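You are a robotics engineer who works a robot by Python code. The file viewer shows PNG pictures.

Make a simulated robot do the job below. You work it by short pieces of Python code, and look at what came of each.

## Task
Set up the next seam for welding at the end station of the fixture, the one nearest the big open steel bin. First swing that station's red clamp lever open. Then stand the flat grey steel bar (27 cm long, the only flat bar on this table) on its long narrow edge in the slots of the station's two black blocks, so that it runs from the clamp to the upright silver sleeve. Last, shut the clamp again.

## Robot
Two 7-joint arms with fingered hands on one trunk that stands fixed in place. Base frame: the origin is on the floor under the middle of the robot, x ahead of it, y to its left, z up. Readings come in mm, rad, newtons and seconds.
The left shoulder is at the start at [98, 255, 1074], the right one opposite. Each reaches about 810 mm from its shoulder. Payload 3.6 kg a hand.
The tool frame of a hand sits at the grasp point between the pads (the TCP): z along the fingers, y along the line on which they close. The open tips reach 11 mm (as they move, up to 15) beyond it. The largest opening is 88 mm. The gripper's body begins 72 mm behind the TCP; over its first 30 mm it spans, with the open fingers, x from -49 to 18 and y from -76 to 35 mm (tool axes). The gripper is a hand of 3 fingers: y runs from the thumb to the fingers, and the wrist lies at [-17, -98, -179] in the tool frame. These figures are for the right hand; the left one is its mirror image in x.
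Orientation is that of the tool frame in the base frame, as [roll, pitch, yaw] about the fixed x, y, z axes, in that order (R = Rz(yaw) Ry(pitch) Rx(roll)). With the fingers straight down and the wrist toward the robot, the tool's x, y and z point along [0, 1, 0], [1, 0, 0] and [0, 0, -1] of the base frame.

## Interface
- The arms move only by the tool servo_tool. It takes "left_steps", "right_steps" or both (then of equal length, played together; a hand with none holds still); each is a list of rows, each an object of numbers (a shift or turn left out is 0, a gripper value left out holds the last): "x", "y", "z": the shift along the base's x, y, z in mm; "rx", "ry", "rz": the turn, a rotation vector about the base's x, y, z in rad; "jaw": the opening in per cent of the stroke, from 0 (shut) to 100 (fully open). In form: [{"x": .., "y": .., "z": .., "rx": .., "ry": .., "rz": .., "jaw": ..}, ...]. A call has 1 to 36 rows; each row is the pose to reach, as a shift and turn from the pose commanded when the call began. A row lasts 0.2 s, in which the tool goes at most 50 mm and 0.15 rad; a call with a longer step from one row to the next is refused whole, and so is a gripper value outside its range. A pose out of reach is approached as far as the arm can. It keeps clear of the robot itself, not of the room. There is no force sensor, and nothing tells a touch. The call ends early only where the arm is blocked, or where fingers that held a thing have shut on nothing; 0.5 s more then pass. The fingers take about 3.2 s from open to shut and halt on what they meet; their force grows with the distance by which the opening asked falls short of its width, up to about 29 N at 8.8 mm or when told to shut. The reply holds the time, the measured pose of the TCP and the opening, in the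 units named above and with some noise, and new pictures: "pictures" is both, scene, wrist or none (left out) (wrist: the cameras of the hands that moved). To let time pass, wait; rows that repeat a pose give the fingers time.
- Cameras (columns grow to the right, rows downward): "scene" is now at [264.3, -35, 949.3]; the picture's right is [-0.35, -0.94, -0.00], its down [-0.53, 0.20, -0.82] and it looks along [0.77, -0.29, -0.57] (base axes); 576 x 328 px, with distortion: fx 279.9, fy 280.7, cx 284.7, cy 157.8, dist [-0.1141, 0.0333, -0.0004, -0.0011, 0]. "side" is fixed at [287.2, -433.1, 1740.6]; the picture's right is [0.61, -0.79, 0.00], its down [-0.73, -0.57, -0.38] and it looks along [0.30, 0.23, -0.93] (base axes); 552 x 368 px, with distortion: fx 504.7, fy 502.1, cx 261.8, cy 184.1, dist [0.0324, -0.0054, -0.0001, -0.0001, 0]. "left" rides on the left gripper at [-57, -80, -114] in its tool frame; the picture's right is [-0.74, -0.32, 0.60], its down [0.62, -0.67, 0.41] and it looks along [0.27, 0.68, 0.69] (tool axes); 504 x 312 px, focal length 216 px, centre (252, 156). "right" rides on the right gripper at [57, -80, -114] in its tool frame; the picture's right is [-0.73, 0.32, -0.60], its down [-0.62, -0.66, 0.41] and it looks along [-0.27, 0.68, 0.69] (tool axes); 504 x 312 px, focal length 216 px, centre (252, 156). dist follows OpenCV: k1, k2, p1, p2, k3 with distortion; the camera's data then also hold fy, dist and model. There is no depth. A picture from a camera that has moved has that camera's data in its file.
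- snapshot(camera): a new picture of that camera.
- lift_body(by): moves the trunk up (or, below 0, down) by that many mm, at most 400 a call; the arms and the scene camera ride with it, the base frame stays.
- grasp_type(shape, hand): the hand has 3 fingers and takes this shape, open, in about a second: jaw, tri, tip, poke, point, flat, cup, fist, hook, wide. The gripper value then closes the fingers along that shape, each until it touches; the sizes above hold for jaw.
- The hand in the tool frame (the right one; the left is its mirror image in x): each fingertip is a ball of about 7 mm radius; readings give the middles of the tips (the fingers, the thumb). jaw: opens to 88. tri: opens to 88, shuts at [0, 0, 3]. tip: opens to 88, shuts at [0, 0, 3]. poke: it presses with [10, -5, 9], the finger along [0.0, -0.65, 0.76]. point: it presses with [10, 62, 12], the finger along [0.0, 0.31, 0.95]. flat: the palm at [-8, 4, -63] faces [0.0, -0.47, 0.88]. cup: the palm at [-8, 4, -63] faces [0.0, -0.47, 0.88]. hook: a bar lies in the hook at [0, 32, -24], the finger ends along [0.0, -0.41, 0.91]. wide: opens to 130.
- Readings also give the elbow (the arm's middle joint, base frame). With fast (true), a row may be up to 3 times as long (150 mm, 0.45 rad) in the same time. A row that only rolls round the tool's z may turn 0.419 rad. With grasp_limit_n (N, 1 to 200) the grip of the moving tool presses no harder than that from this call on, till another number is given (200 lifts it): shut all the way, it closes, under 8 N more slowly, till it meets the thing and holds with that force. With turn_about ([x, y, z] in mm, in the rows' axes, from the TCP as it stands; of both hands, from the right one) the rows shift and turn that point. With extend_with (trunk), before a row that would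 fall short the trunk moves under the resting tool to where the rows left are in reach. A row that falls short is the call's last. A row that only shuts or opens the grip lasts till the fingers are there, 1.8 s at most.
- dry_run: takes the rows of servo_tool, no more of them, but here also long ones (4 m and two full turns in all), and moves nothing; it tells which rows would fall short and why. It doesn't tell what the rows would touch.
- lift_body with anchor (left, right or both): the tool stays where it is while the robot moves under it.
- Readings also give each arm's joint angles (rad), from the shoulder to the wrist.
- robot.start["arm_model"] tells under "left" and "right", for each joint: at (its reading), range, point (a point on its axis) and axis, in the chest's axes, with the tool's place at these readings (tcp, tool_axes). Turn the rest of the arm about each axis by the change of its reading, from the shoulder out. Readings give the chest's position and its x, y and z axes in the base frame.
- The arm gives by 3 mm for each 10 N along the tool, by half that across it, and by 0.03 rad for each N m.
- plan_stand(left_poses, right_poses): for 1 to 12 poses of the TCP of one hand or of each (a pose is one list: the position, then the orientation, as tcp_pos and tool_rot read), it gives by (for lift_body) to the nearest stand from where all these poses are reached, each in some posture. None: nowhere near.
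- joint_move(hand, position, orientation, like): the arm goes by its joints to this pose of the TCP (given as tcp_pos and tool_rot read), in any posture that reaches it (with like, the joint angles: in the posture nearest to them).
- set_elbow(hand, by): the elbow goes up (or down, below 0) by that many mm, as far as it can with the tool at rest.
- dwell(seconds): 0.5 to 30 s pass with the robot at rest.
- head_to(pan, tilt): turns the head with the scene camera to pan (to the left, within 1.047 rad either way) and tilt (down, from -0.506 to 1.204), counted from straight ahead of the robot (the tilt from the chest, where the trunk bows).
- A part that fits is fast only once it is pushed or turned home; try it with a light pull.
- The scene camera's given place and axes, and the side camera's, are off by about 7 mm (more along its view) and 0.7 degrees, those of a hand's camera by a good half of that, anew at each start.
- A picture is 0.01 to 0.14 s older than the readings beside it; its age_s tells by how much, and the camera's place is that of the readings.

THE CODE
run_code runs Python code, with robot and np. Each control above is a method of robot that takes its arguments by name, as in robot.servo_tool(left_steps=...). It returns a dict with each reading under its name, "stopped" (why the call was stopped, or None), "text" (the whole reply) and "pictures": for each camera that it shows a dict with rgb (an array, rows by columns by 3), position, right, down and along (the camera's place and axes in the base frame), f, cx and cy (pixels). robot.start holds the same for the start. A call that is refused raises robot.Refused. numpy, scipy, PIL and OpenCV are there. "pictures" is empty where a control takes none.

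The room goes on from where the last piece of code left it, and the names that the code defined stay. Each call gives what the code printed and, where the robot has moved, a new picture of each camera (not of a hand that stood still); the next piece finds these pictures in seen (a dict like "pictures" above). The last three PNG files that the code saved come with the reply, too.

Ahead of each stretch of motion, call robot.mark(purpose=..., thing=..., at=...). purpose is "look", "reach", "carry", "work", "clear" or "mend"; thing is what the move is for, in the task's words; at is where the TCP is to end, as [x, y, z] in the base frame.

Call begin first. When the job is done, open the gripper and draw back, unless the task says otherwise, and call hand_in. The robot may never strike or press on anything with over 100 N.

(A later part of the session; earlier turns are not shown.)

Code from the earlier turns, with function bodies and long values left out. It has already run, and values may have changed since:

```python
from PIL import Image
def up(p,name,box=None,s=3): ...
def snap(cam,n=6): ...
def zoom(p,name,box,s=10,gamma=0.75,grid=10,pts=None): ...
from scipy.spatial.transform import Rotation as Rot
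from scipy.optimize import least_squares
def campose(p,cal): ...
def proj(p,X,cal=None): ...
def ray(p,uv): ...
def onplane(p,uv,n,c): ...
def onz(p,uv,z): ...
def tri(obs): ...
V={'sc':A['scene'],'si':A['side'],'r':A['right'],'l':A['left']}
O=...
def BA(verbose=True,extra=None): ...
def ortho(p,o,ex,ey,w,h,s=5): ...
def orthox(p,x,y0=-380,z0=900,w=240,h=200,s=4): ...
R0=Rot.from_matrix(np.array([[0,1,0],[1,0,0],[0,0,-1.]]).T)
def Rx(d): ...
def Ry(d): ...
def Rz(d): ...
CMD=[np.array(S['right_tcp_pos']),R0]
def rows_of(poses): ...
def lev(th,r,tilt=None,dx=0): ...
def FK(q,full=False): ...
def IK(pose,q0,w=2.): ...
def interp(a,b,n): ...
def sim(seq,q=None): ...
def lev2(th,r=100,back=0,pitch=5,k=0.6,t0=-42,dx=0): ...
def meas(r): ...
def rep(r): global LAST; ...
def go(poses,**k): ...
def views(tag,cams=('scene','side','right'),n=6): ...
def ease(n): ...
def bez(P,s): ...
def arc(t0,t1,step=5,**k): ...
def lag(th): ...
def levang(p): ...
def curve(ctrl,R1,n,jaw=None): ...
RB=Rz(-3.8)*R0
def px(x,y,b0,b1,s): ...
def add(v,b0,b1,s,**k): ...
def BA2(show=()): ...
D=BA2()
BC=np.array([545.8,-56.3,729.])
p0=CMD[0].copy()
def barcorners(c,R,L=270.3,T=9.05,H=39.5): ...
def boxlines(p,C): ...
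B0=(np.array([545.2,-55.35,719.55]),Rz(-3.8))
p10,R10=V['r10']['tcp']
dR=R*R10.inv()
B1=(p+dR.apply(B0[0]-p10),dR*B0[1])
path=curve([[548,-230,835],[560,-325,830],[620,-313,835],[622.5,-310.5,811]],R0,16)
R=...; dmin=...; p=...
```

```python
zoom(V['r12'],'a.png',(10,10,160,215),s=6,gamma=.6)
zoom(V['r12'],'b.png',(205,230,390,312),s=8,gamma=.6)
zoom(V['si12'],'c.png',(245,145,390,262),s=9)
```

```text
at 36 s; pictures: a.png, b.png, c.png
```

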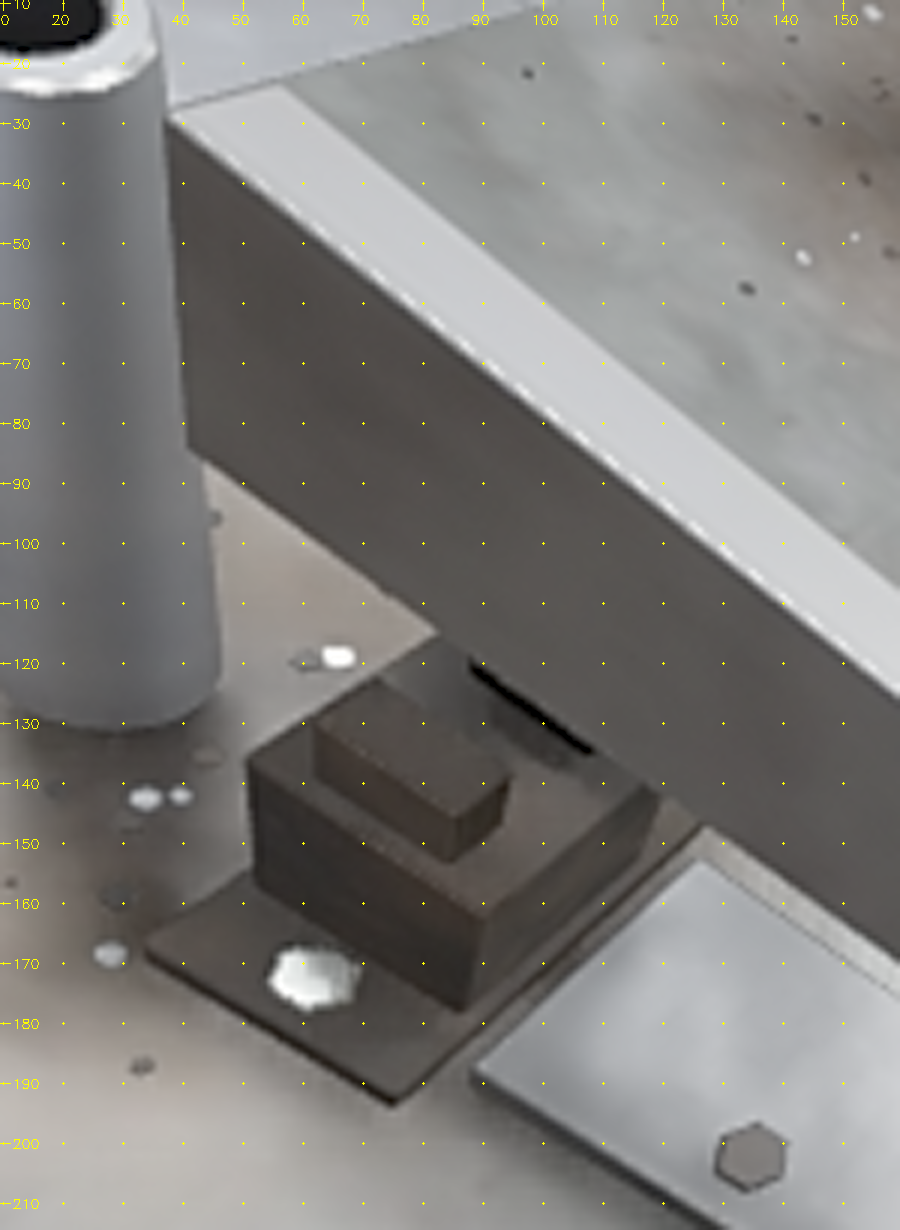

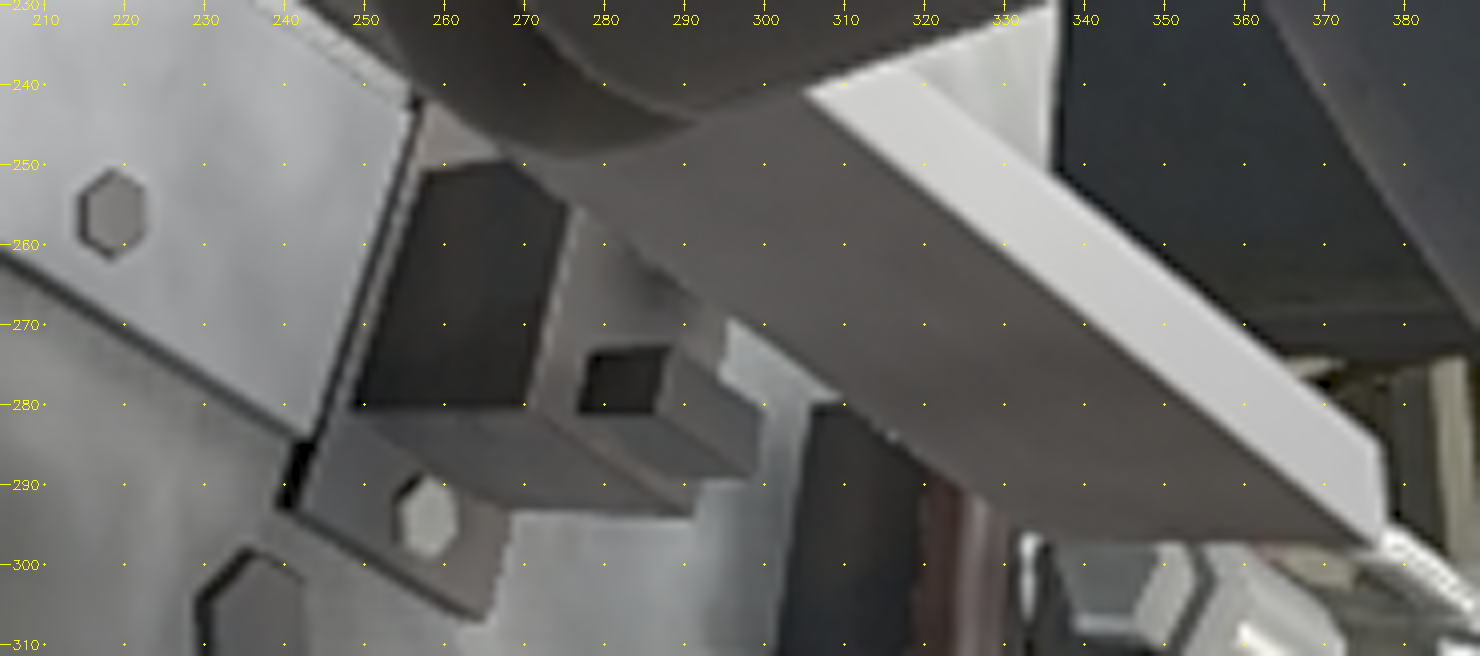

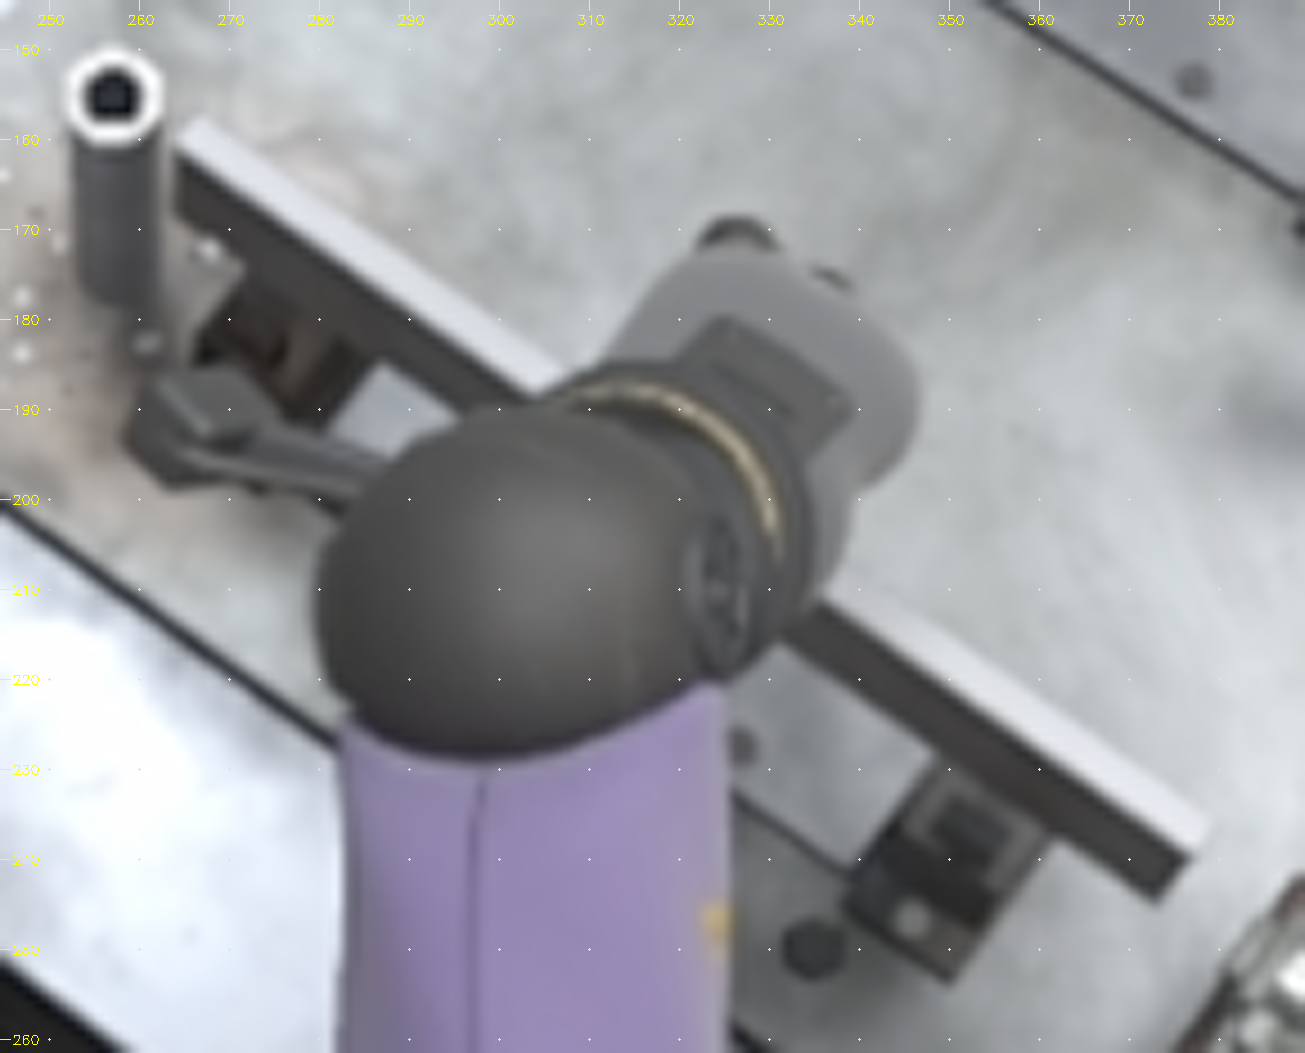

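```python
add('r12',10,10,6,scr1=(312,977),sb1=(751,1157),f=(110,955),a=(146,798),t1NL=(247,760),t1NR=(485,914),k_NL=(311,724),k_NR=(456,819),k_FR=(512,774),k_FL=(377,680))
add('r12',205,230,8,sb2=(115,214),scr2=(430,519),t2NL=(528,409),t2NR=(691,519),jN_NL=(659,413),jN_FL=(671,344),jN_NR=(756,477),jN_FR=(761,411))
O['t1NL'].update(sc=(299.2,122.6),r=(104.5,62.3)); O['t1NR'].update(sc=(315,119.8),r=(115.5,71))
KK={n:O.pop(n)['r12'] for n in['k_NL','k_NR','k_FR','k_FL']}
add('sc12',255,45,7,sl1=(132,275),a=(231,713),f=(312,744),b=(109,763),sb1=(566,613),sb2=(878,553),scr1=(379,675),scr2=(1071,535),hex2=(1072,599))
D=BA2()
def onz2(p,uv,z):
    return least_squares(lambda a:proj(p,np.r_[a,z],p.get('own'))-uv,onz(p,uv,z)[:2]).x
for n,uv in KK.items(): print(n,onz2(V['r12'],uv,D['jN_FR'][2]))
BO=[('r12',(-1,1,1),px(163,112,10,10,6)),('r12',(1,1,1),px(278,84,10,10,6)),('r12',(-1,1,-1),px(189,447,10,10,6)),
('r12',(-1,-1,1),px(1386,552,205,230,8)),('r12',(1,-1,1),px(1379,441,205,230,8)),('r12',(-1,-1,-1),px(1040,540,205,230,8)),
('si12',(-1,1,1),px(173,148,245,145,9)),('si12',(-1,1,-1),px(174,208,245,145,9)),('si12',(-1,-1,1),px(1195,856,245,145,9)),('si12',(-1,-1,-1),px(1158,907,245,145,9)),
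('sc12',(-1,1,1),px(222,241,255,45,7)),('sc12',(-1,1,-1),px(223,425,255,45,7)),('sc12',(-1,-1,1),px(1243,145,255,45,7)),('sc12',(-1,-1,-1),px(1203,297,255,45,7))]
def fitbar(BO,c0):
    def f(x):
        C=barcorners(x[:3],Rot.from_rotvec(x[3:])); return np.concatenate([proj(V[v],C[k],V[v].get('own'))-uv for v,k,uv in BO])
    r=least_squares(f,np.r_[c0,0,0,0],x_scale='jac',loss='soft_l1',f_scale=.6); print('bar',r.x[:3],np.degrees(r.x[3:]),'res',r.fun)
    return r.x[:3],Rot.from_rotvec(r.x[3:])
B2=fitbar(BO,[622,-311,800])
for y in(105,-93): print('bottom mid at block',B2[0]+B2[1].apply([0,y,-19.75]))
```

```text
scene [1.71 0.03 2.37] [ 0.3   0.43 -0.02]
side [-0.32  0.01 -2.89] [-0.2  -0.25  0.47]
right [2.77 0.84 4.69] [-0.04  0.07 -0.38]
left [-0.87 -0.95 -9.38] [-0.05 -0.05  0.04]
sc [0.08 0.02 0.08] [ 0.01 -0.   -0.03] rms 0.17
si [-0.  0. -0.] [-0. -0.  0.] rms 0.15
r [ 0.1   0.05 -0.07] [ 0.   -0.   -0.07] rms 0.22
l [-0.03 -0.03 -0.06] [-0.01 -0.01  0.  ] rms 0.22
r1 [ 0.31 -0.05  0.12] [0.   0.01 0.06] rms 0.22
r2 [-0.11  0.07  0.15] [-0.02  0.    0.03] rms 0.16
r3 [-0.27 -0.74 -0.41] [ 0.1  -0.1   0.06] rms 0.20
r4 [-0.02  0.18  0.02] [-0.02  0.01 -0.04] rms 0.13
r5 [0.04 0.6  0.06] [-0.09  0.03 -0.08] rms 0.15
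r9 [0.23 0.12 0.17] [0.   0.08 0.  ] rms 0.17
sc12 [-0.06 -0.02 -0.07] [0.   0.02 0.03] rms 0.14
r12 [-0.2  -0.3  -0.04] [ 0.02 -0.03 -0.  ] rms 0.15
sl1 [ 622.43 -157.62  815.39] [2.16 0.84 0.8 ]
hex1 [ 582.57 -116.55  719.79] [2.25 0.9  0.86]
sb1 [ 610.16 -258.86  725.96] [2.24 0.84 0.8 ]
scr1 [ 600.04 -205.84  726.46] [2.22 0.85 0.74]
barRtn [ 532.   -190.11  738.46] [2.23 0.88 0.82]
barRtf [ 540.95 -190.74  739.33] [2.23 0.88 0.82]
barRbn [ 532.16 -189.53  699.85] [2.26 0.91 0.92]
a [ 610.13 -174.91  716.91] [2.24 0.86 0.86]
b [ 601.76 -143.42  716.17] [2.27 0.87 0.93]
c [ 590.09 -152.78  716.51] [2.28 0.9  0.99]
d [ 580.   -152.19  716.31] [2.28 0.9  0.99]
f [ 593.19 -187.3   716.51] [2.24 0.86 0.85]
hex2 [ 582.7  -390.09  719.76] [2.31 0.93 0.84]
scr2 [ 599.98 -403.91  726.55] [2.26 0.84 0.7 ]
sb2 [ 610.32 -349.18  726.06] [2.25 0.82 0.81]
plc [ 557.94 -527.54  716.56] [2.34 1.06 1.05]
barLtn [549.92  79.73 738.4 ] [2.21 1.   0.87]
barLbn [550.14  79.57 698.86] [2.28 1.04 1.24]
s1 [641.94  67.54 718.45] [2.34 1.   1.15]
s2 [664.53  42.08 718.5 ] [2.44 0.97 1.23]
s3 [755.35  35.1  718.77] [2.53 0.99 1.22]
s4 [792.35  68.98 718.55] [2.57 1.04 1.15]
sl2 [ 832.01 -149.1   815.3 ] [2.38 0.96 0.87]
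pad [ 622.08 -438.67  776.55] [2.29 0.95 0.9 ]
barLtf [558.98  78.88 739.06] [2.28 1.05 1.2 ]
jN_NL [ 608.7  -396.47  770.48] [2.24 0.83 0.67]
jN_FL [ 615.84 -396.29  770.22] [2.24 0.83 0.68]
jN_NR [ 608.51 -411.57  770.37] [2.25 0.83 0.67]
jN_FR [ 615.74 -411.51  770.36] [2.25 0.83 0.67]
jF_NL [ 628.6  -396.42  770.38] [2.25 0.82 0.69]
jF_FL [ 635.79 -396.37  770.3 ] [2.26 0.82 0.69]
jF_NR [ 628.47 -411.51  770.28] [2.26 0.83 0.69]
jF_FR [ 635.72 -411.53  770.52] [2.26 0.83 0.7 ]
t2NL [ 606.59 -390.57  756.51] [2.25 0.83 0.68]
t2FL [ 637.31 -390.29  756.79] [2.27 0.83 0.77]
t2NR [ 606.57 -417.59  756.  ] [2.25 0.84 0.68]
t2FR [ 637.63 -417.57  756.28] [2.29 0.87 1.06]
t1NL [ 606.47 -192.73  756.26] [2.22 0.85 0.87]
t1NR [ 606.78 -219.44  756.24] [2.22 0.84 0.9 ]
k_NL [ 607.76 -198.54]
k_NR [ 608.01 -213.88]
k_FR [ 615.47 -213.69]
k_FL [ 615.5  -198.41]
bar [ 622.75 -311.39  800.75] [ 0.22  0.85 -0.38] res [ 0.26 -0.06 -0.22 -0.07  0.11 -0.08  0.04 -0.49 -0.07  1.12 -0.13 -0.18 -0.21 -0.68 -0.49  0.67  0.08  0.27 -0.21  0.2   0.5   0.14  0.17  0.35 -0.11 -0.35
 -0.04 -0.22]
bottom mid at block [ 623.16 -206.32  781.4 ]
bottom mid at block [ 621.84 -404.31  780.65]
at 36 s; pictures: none, as the robot has not moved
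```

```python
RP=Rz(0.5)*Rx(-0.2)*Ry(-0.5)*R0
robot.mark(purpose='carry',thing='flat grey steel bar',at=[621.5,-305.5,785.5])
go(curve([[621.5,-307,807],[621.5,-306,804],[621.5,-306,795]],RP,7))
views('13',('scene','side','right'))
up(V['r13'],'a.png',s=3)
zoom(V['sc13'],'b.png',(255,45,475,160),s=7)
print(np.abs(V['r13']['rgb']-V['r12']['rgb'])[20:90,40:100].mean())
```

```text
stopped None t 37.9 tcp [ 622.  -305.1  795.4] err [0.5 0.9 0.4] rot err deg [ 0.31  0.24 -0.32] w 4.9
  q [1.056, 0.86, -0.876, 1.719, 0.731, -1.215, 0.702] tips [[10.5, 10.1, 3.4], [-9.6, 9.8, 3.1], [0.2, -9.1, 1.1]] chest [84.1, -1.3, 1076.9]
7.0117726
at 38 s; pictures: scene, right, side, a.png, b.png
```

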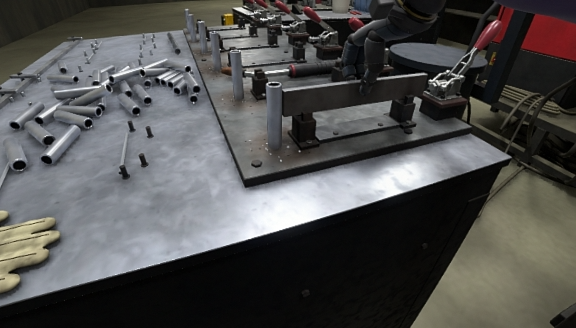

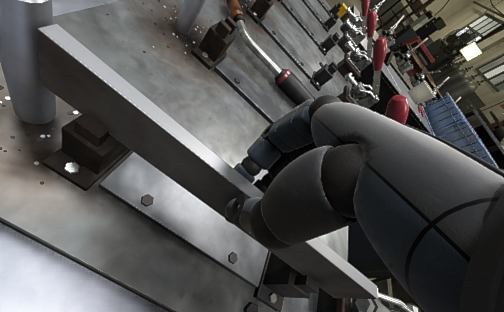

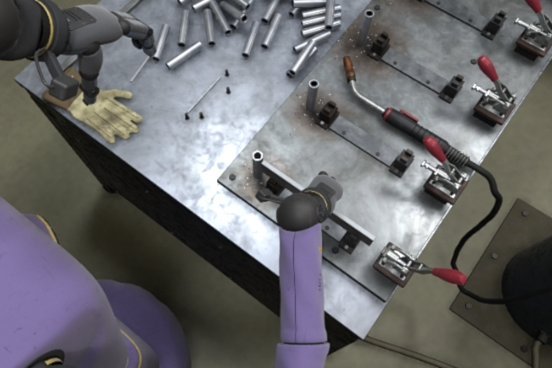

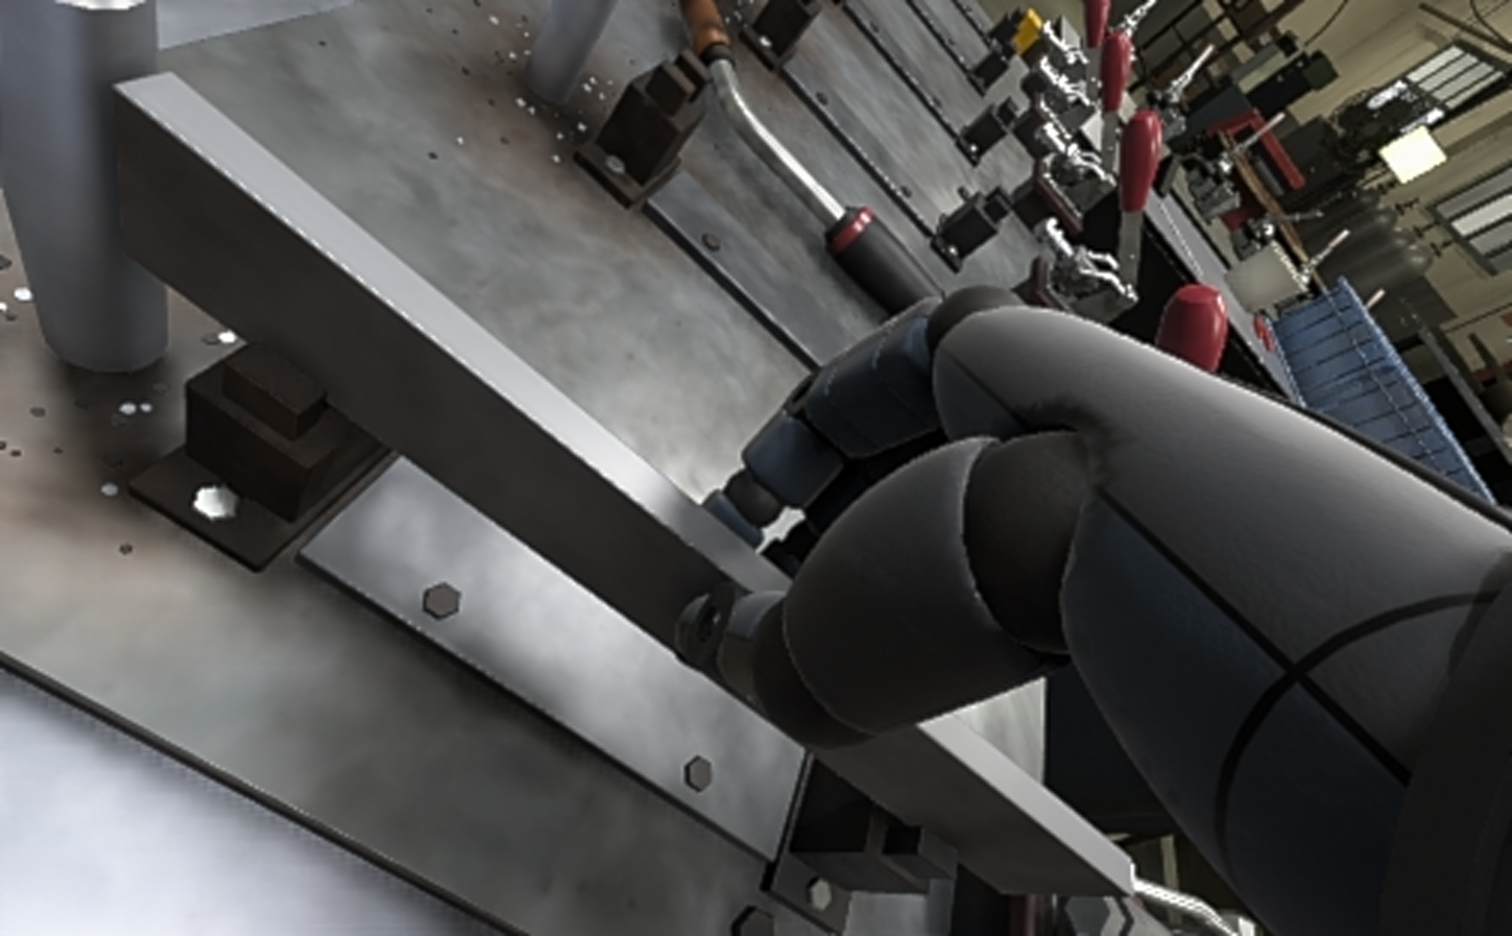

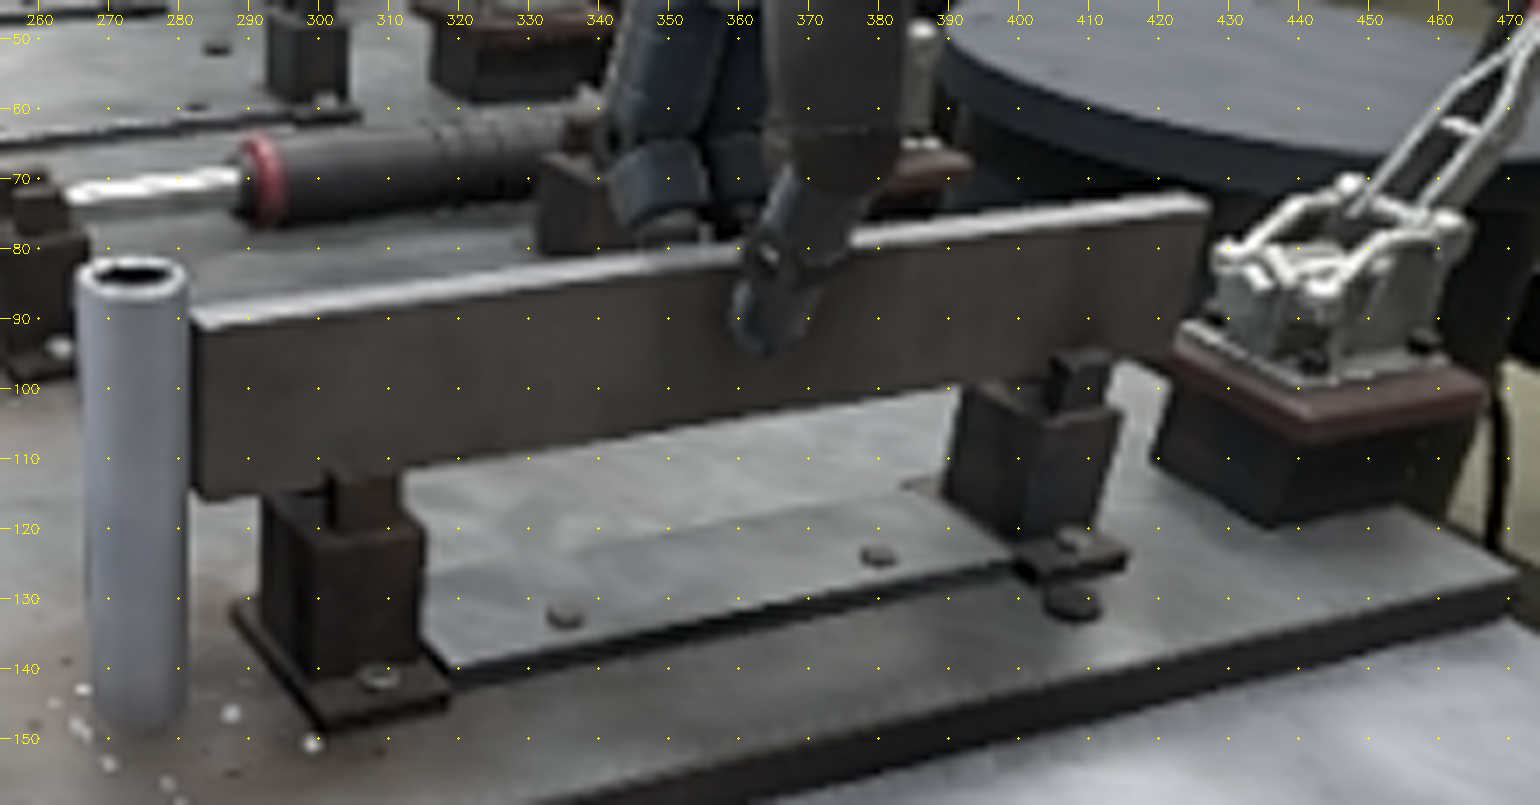

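```python
go(curve([[621.5,-306,783.5]],RP,5))
views('14',('scene','side','right'))
BT=(np.array([622,-305,776.1]),Rz(0))
zoom(V['r14'],'a.png',(0,0,504,312),s=3,grid=50,pts=boxlines(V['r14'],barcorners(*BT)))
zoom(V['sc14'],'b.png',(255,45,475,160),s=7,pts=boxlines(V['sc12'],barcorners(*BT)))
```

```text
stopped None t 39.2 tcp [ 621.9 -306.2  786.7] err [ 0.4 -0.2  3.2] rot err deg [ 0.31 -0.05 -0.37] w 4.9
  q [1.04, 0.857, -0.88, 1.707, 0.717, -1.192, 0.703] tips [[10.5, 10.1, 3.4], [-9.6, 9.8, 3.1], [0.2, -9.1, 1.1]] chest [83.7, -1.2, 1077.1]
at 39 s; pictures: scene, right, side, a.png, b.png
```

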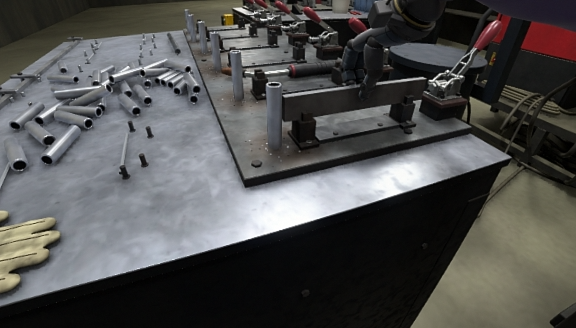

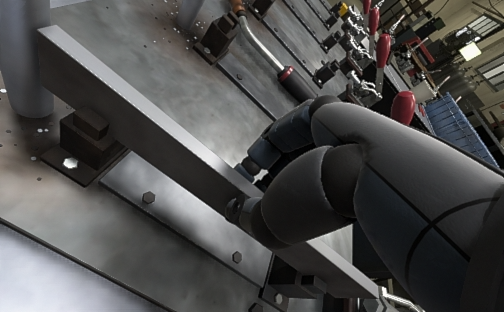

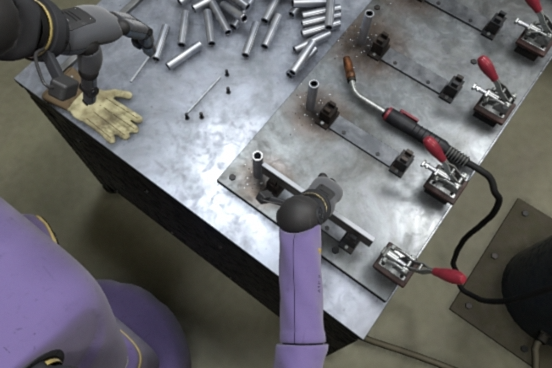

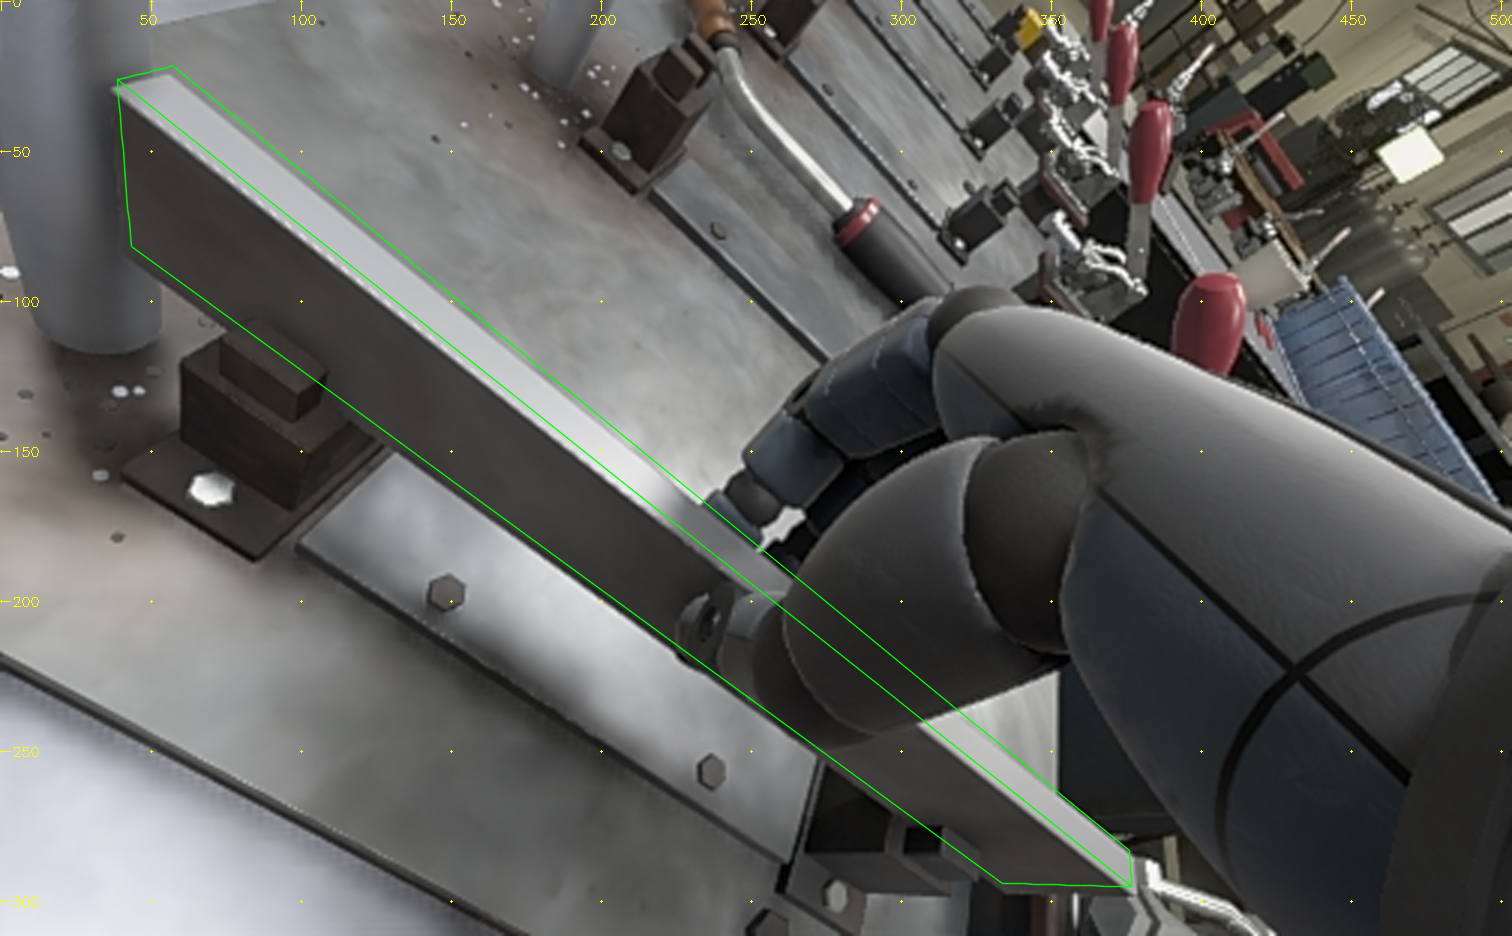

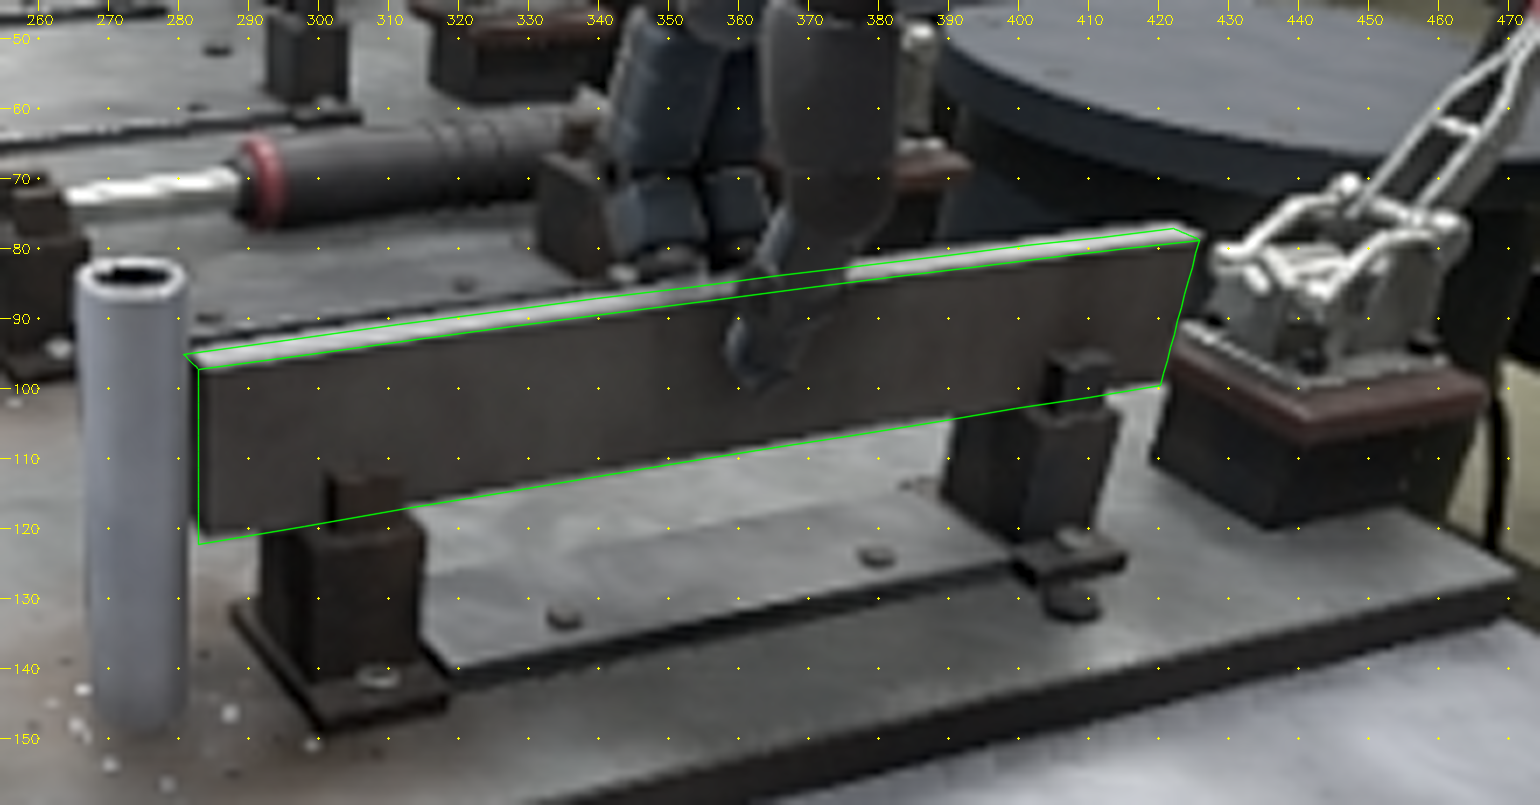

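```python
robot.mark(purpose='clear',thing='flat grey steel bar',at=[621.5,-306,784.5])
go([(CMD[0],CMD[1],30)])
g=lev2(127.5,r=98,dx=-1)
robot.mark(purpose='reach',thing='red clamp lever',at=g[0].tolist())
path=curve([[621,-303,900],[619,-450,915],[618,-585,945],g[0]],g[1],18)
path=[(p,R,min(55,34+4*i)) for i,(p,R,_) in enumerate(path)]
if LAST['right_gripper_width']>18: go(path)
views('15',('scene','side','right','left'))
up(V['r15'],'a.png',s=3)
zoom(V['sc15'],'b.png',(255,0,520,160),s=6,pts=boxlines(V['sc15'],barcorners(*BT)))
zoom(V['si15'],'c.png',(245,145,480,300),s=6)
```

```text
stopped None t 40.4 tcp [ 620.8 -306.3  784.6] err [-0.7 -0.3  1.1] rot err deg [ 0.14  0.01 -0.03] w 27.3
  q [1.037, 0.857, -0.881, 1.707, 0.716, -1.187, 0.698] tips [[9.5, 21.3, 2.8], [-9.5, 21.1, 2.9], [-0.1, -21.3, 2.0]] chest [82.7, -1.3, 1077.3]
stopped None t 44.6 tcp [ 620.6 -576.2  871.9] err [0.8  0.76 0.65] rot err deg [0.19 0.15 0.28] w 46.1
  q [1.112, 1.091, -0.532, 0.997, 1.508, -1.107, -0.271] tips [[9.9, 31.9, 2.4], [-9.7, 31.1, 3.2], [-0.3, -31.7, 2.8]] chest [81.9, -1.5, 1077.2]
at 45 s; pictures: scene, right, side, a.png, b.png, c.png
```

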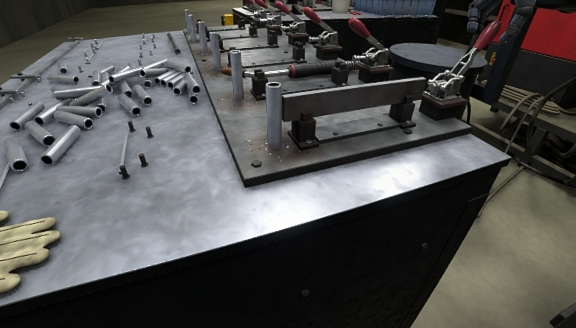

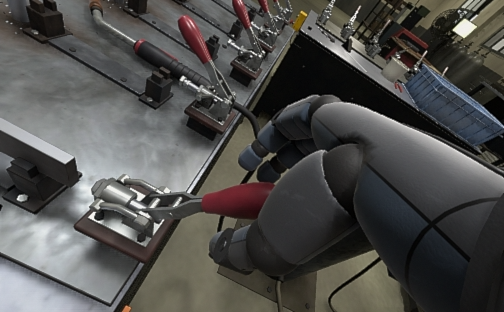

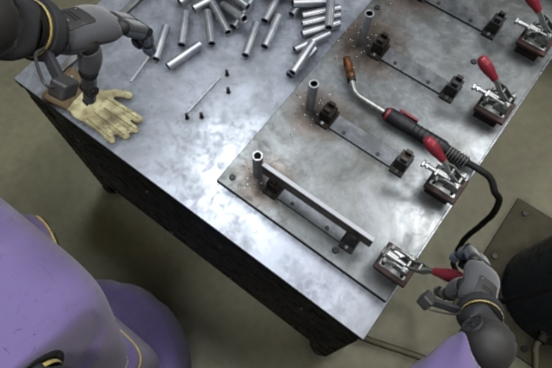

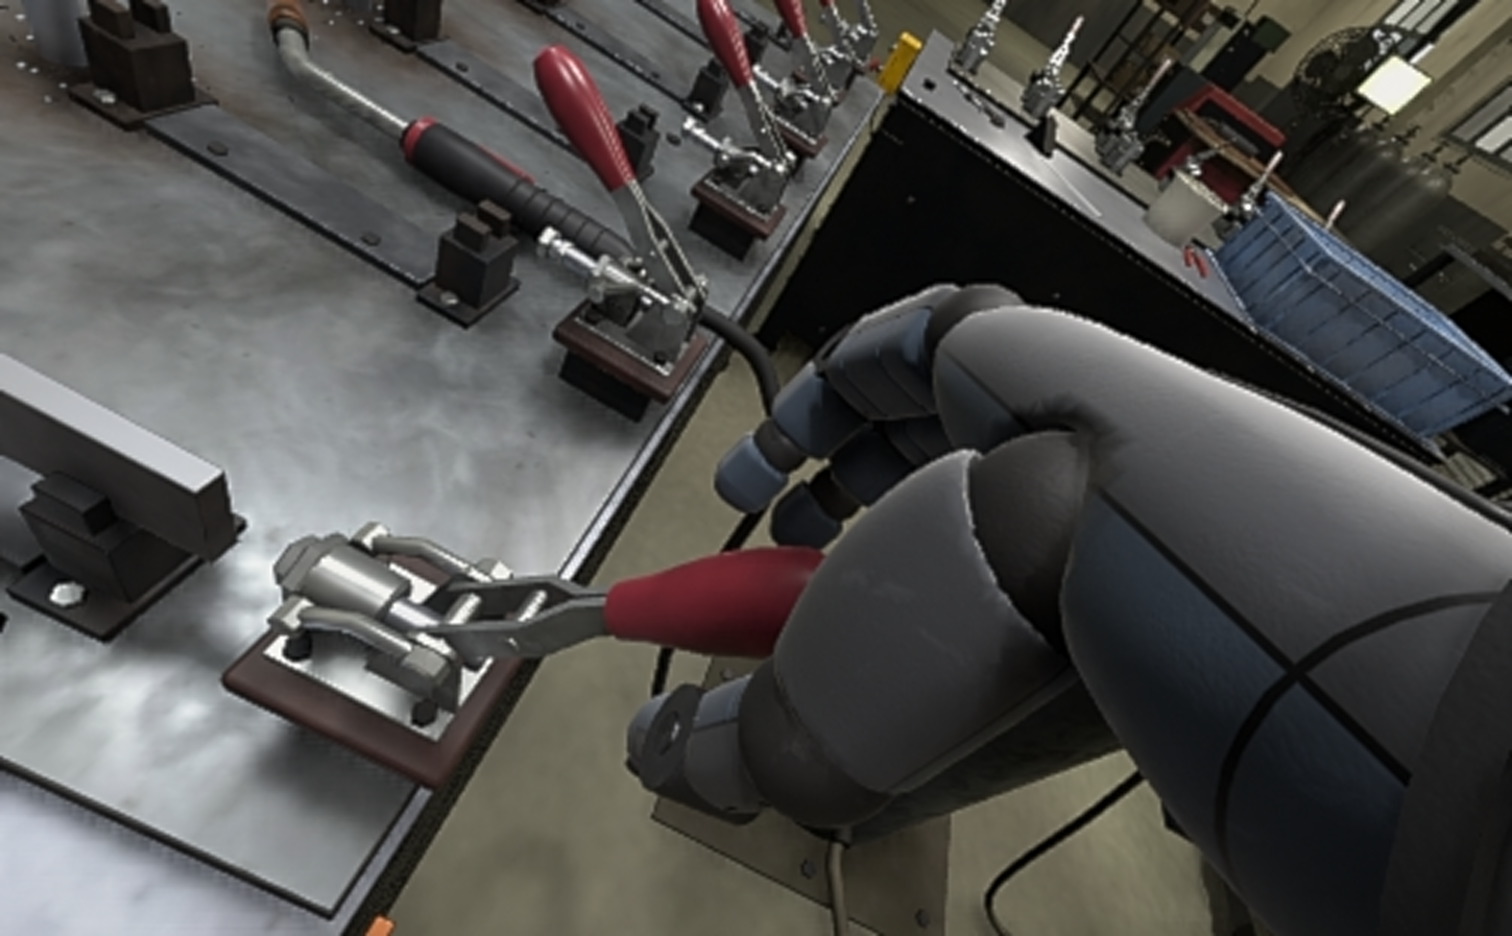

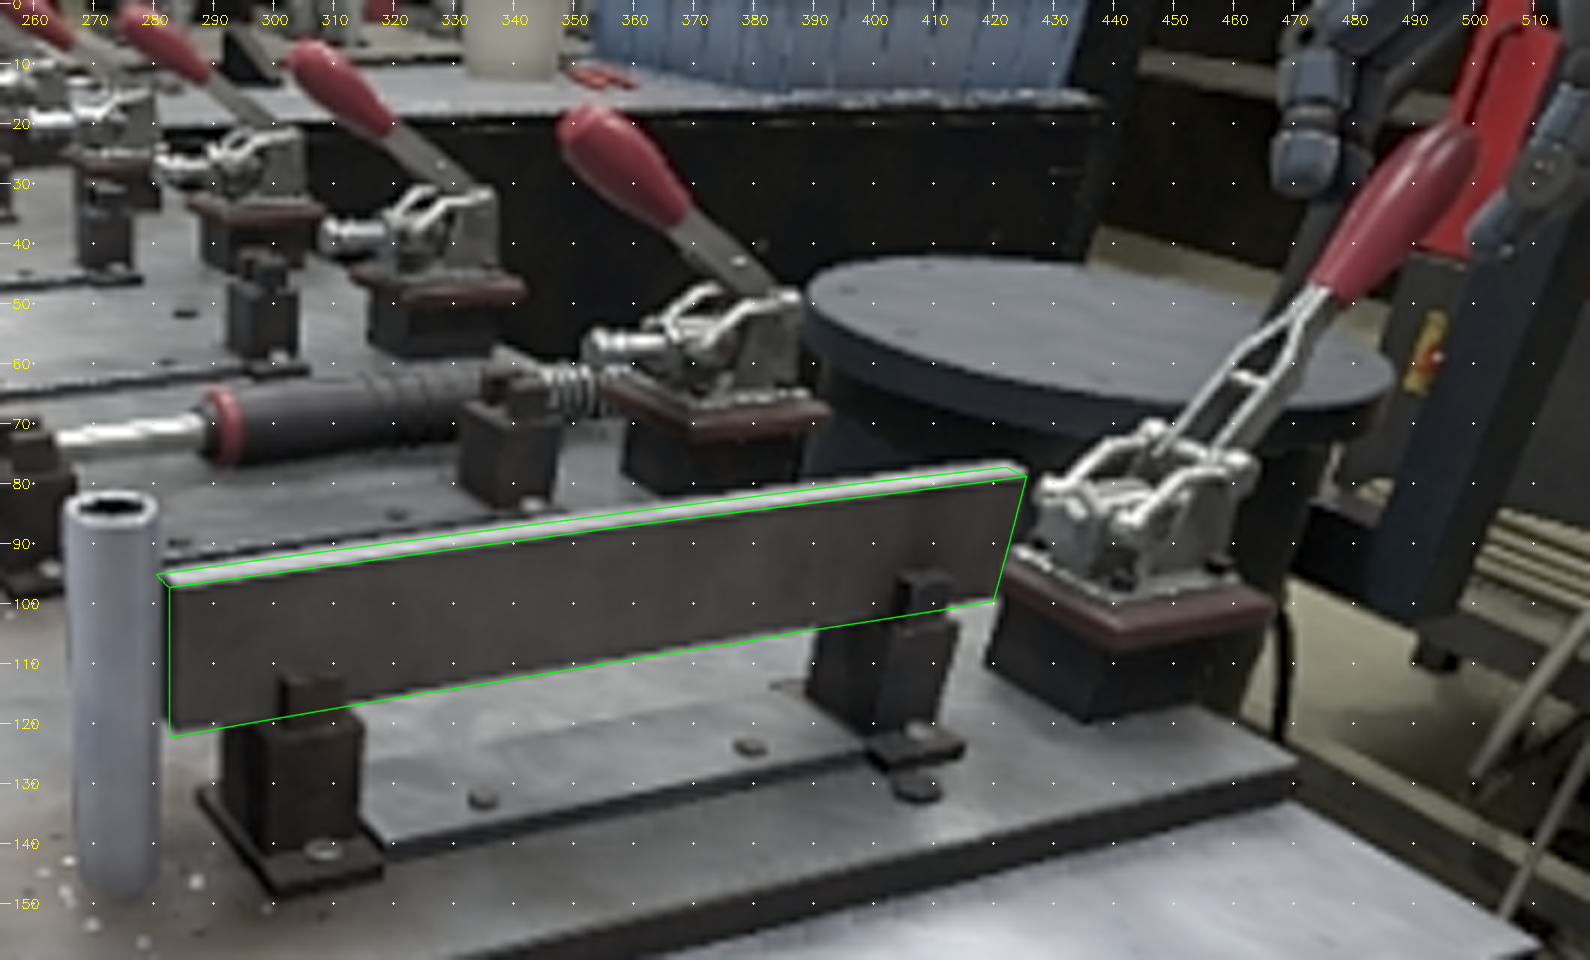

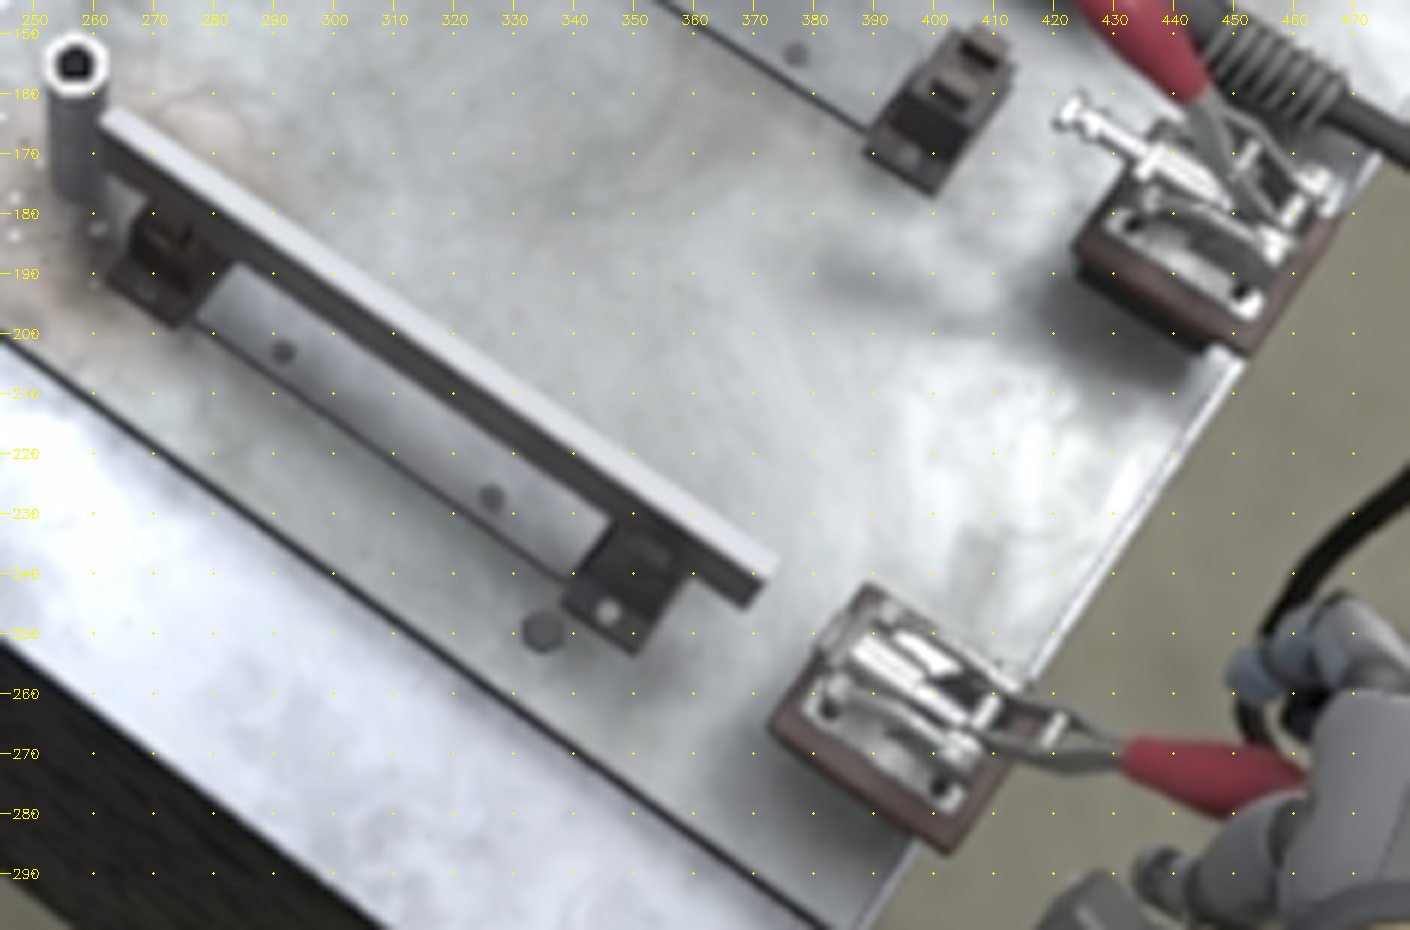

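```python
r=go([(CMD[0],CMD[1],0)],grasp_limit_n=16)
if 10<r['right_gripper_width']<19:
    robot.mark(purpose='work',thing='red clamp lever',at=lev2(33,r=98,dx=-1)[0].tolist())
    go(arc(127.5,35,4.2)); th=35; lag(th)
views('16')
up(V['r16'],'a.png',s=3)
Image.fromarray(np.hstack([orthox(V[k],622,w=180,s=4) for k in('sc2','sc16')])).save('b.png')
print(levang(V['sc2']),levang(V['sc16']))
```

```text
stopped None t 47.0 tcp [ 620.6 -576.4  871.6] err [0.8  0.56 0.35] rot err deg [0.19 0.15 0.39] w 13.8
  q [1.114, 1.091, -0.532, 0.995, 1.508, -1.108, -0.272] tips [[10.0, 16.1, 4.3], [-10.4, 16.0, 3.7], [2.2, -12.5, 2.3]] chest [82.0, -1.6, 1077.2]
stopped None t 52.0 tcp [ 621.8 -435.9  850. ] err [2.   1.12 0.29] rot err deg [-0.06 -0.23  0.22] w 12.7
  q [1.126, 0.969, -0.969, 1.798, 0.272, -1.438, 0.414] tips [[10.1, 15.2, 2.4], [-9.6, 14.9, 2.4], [0.8, -12.9, 2.7]] chest [83.9, -1.8, 1075.8]
  tangential -0.4 radial 1.1
31.9375 35.0
at 52 s; pictures: scene, right, side, a.png, b.png
```

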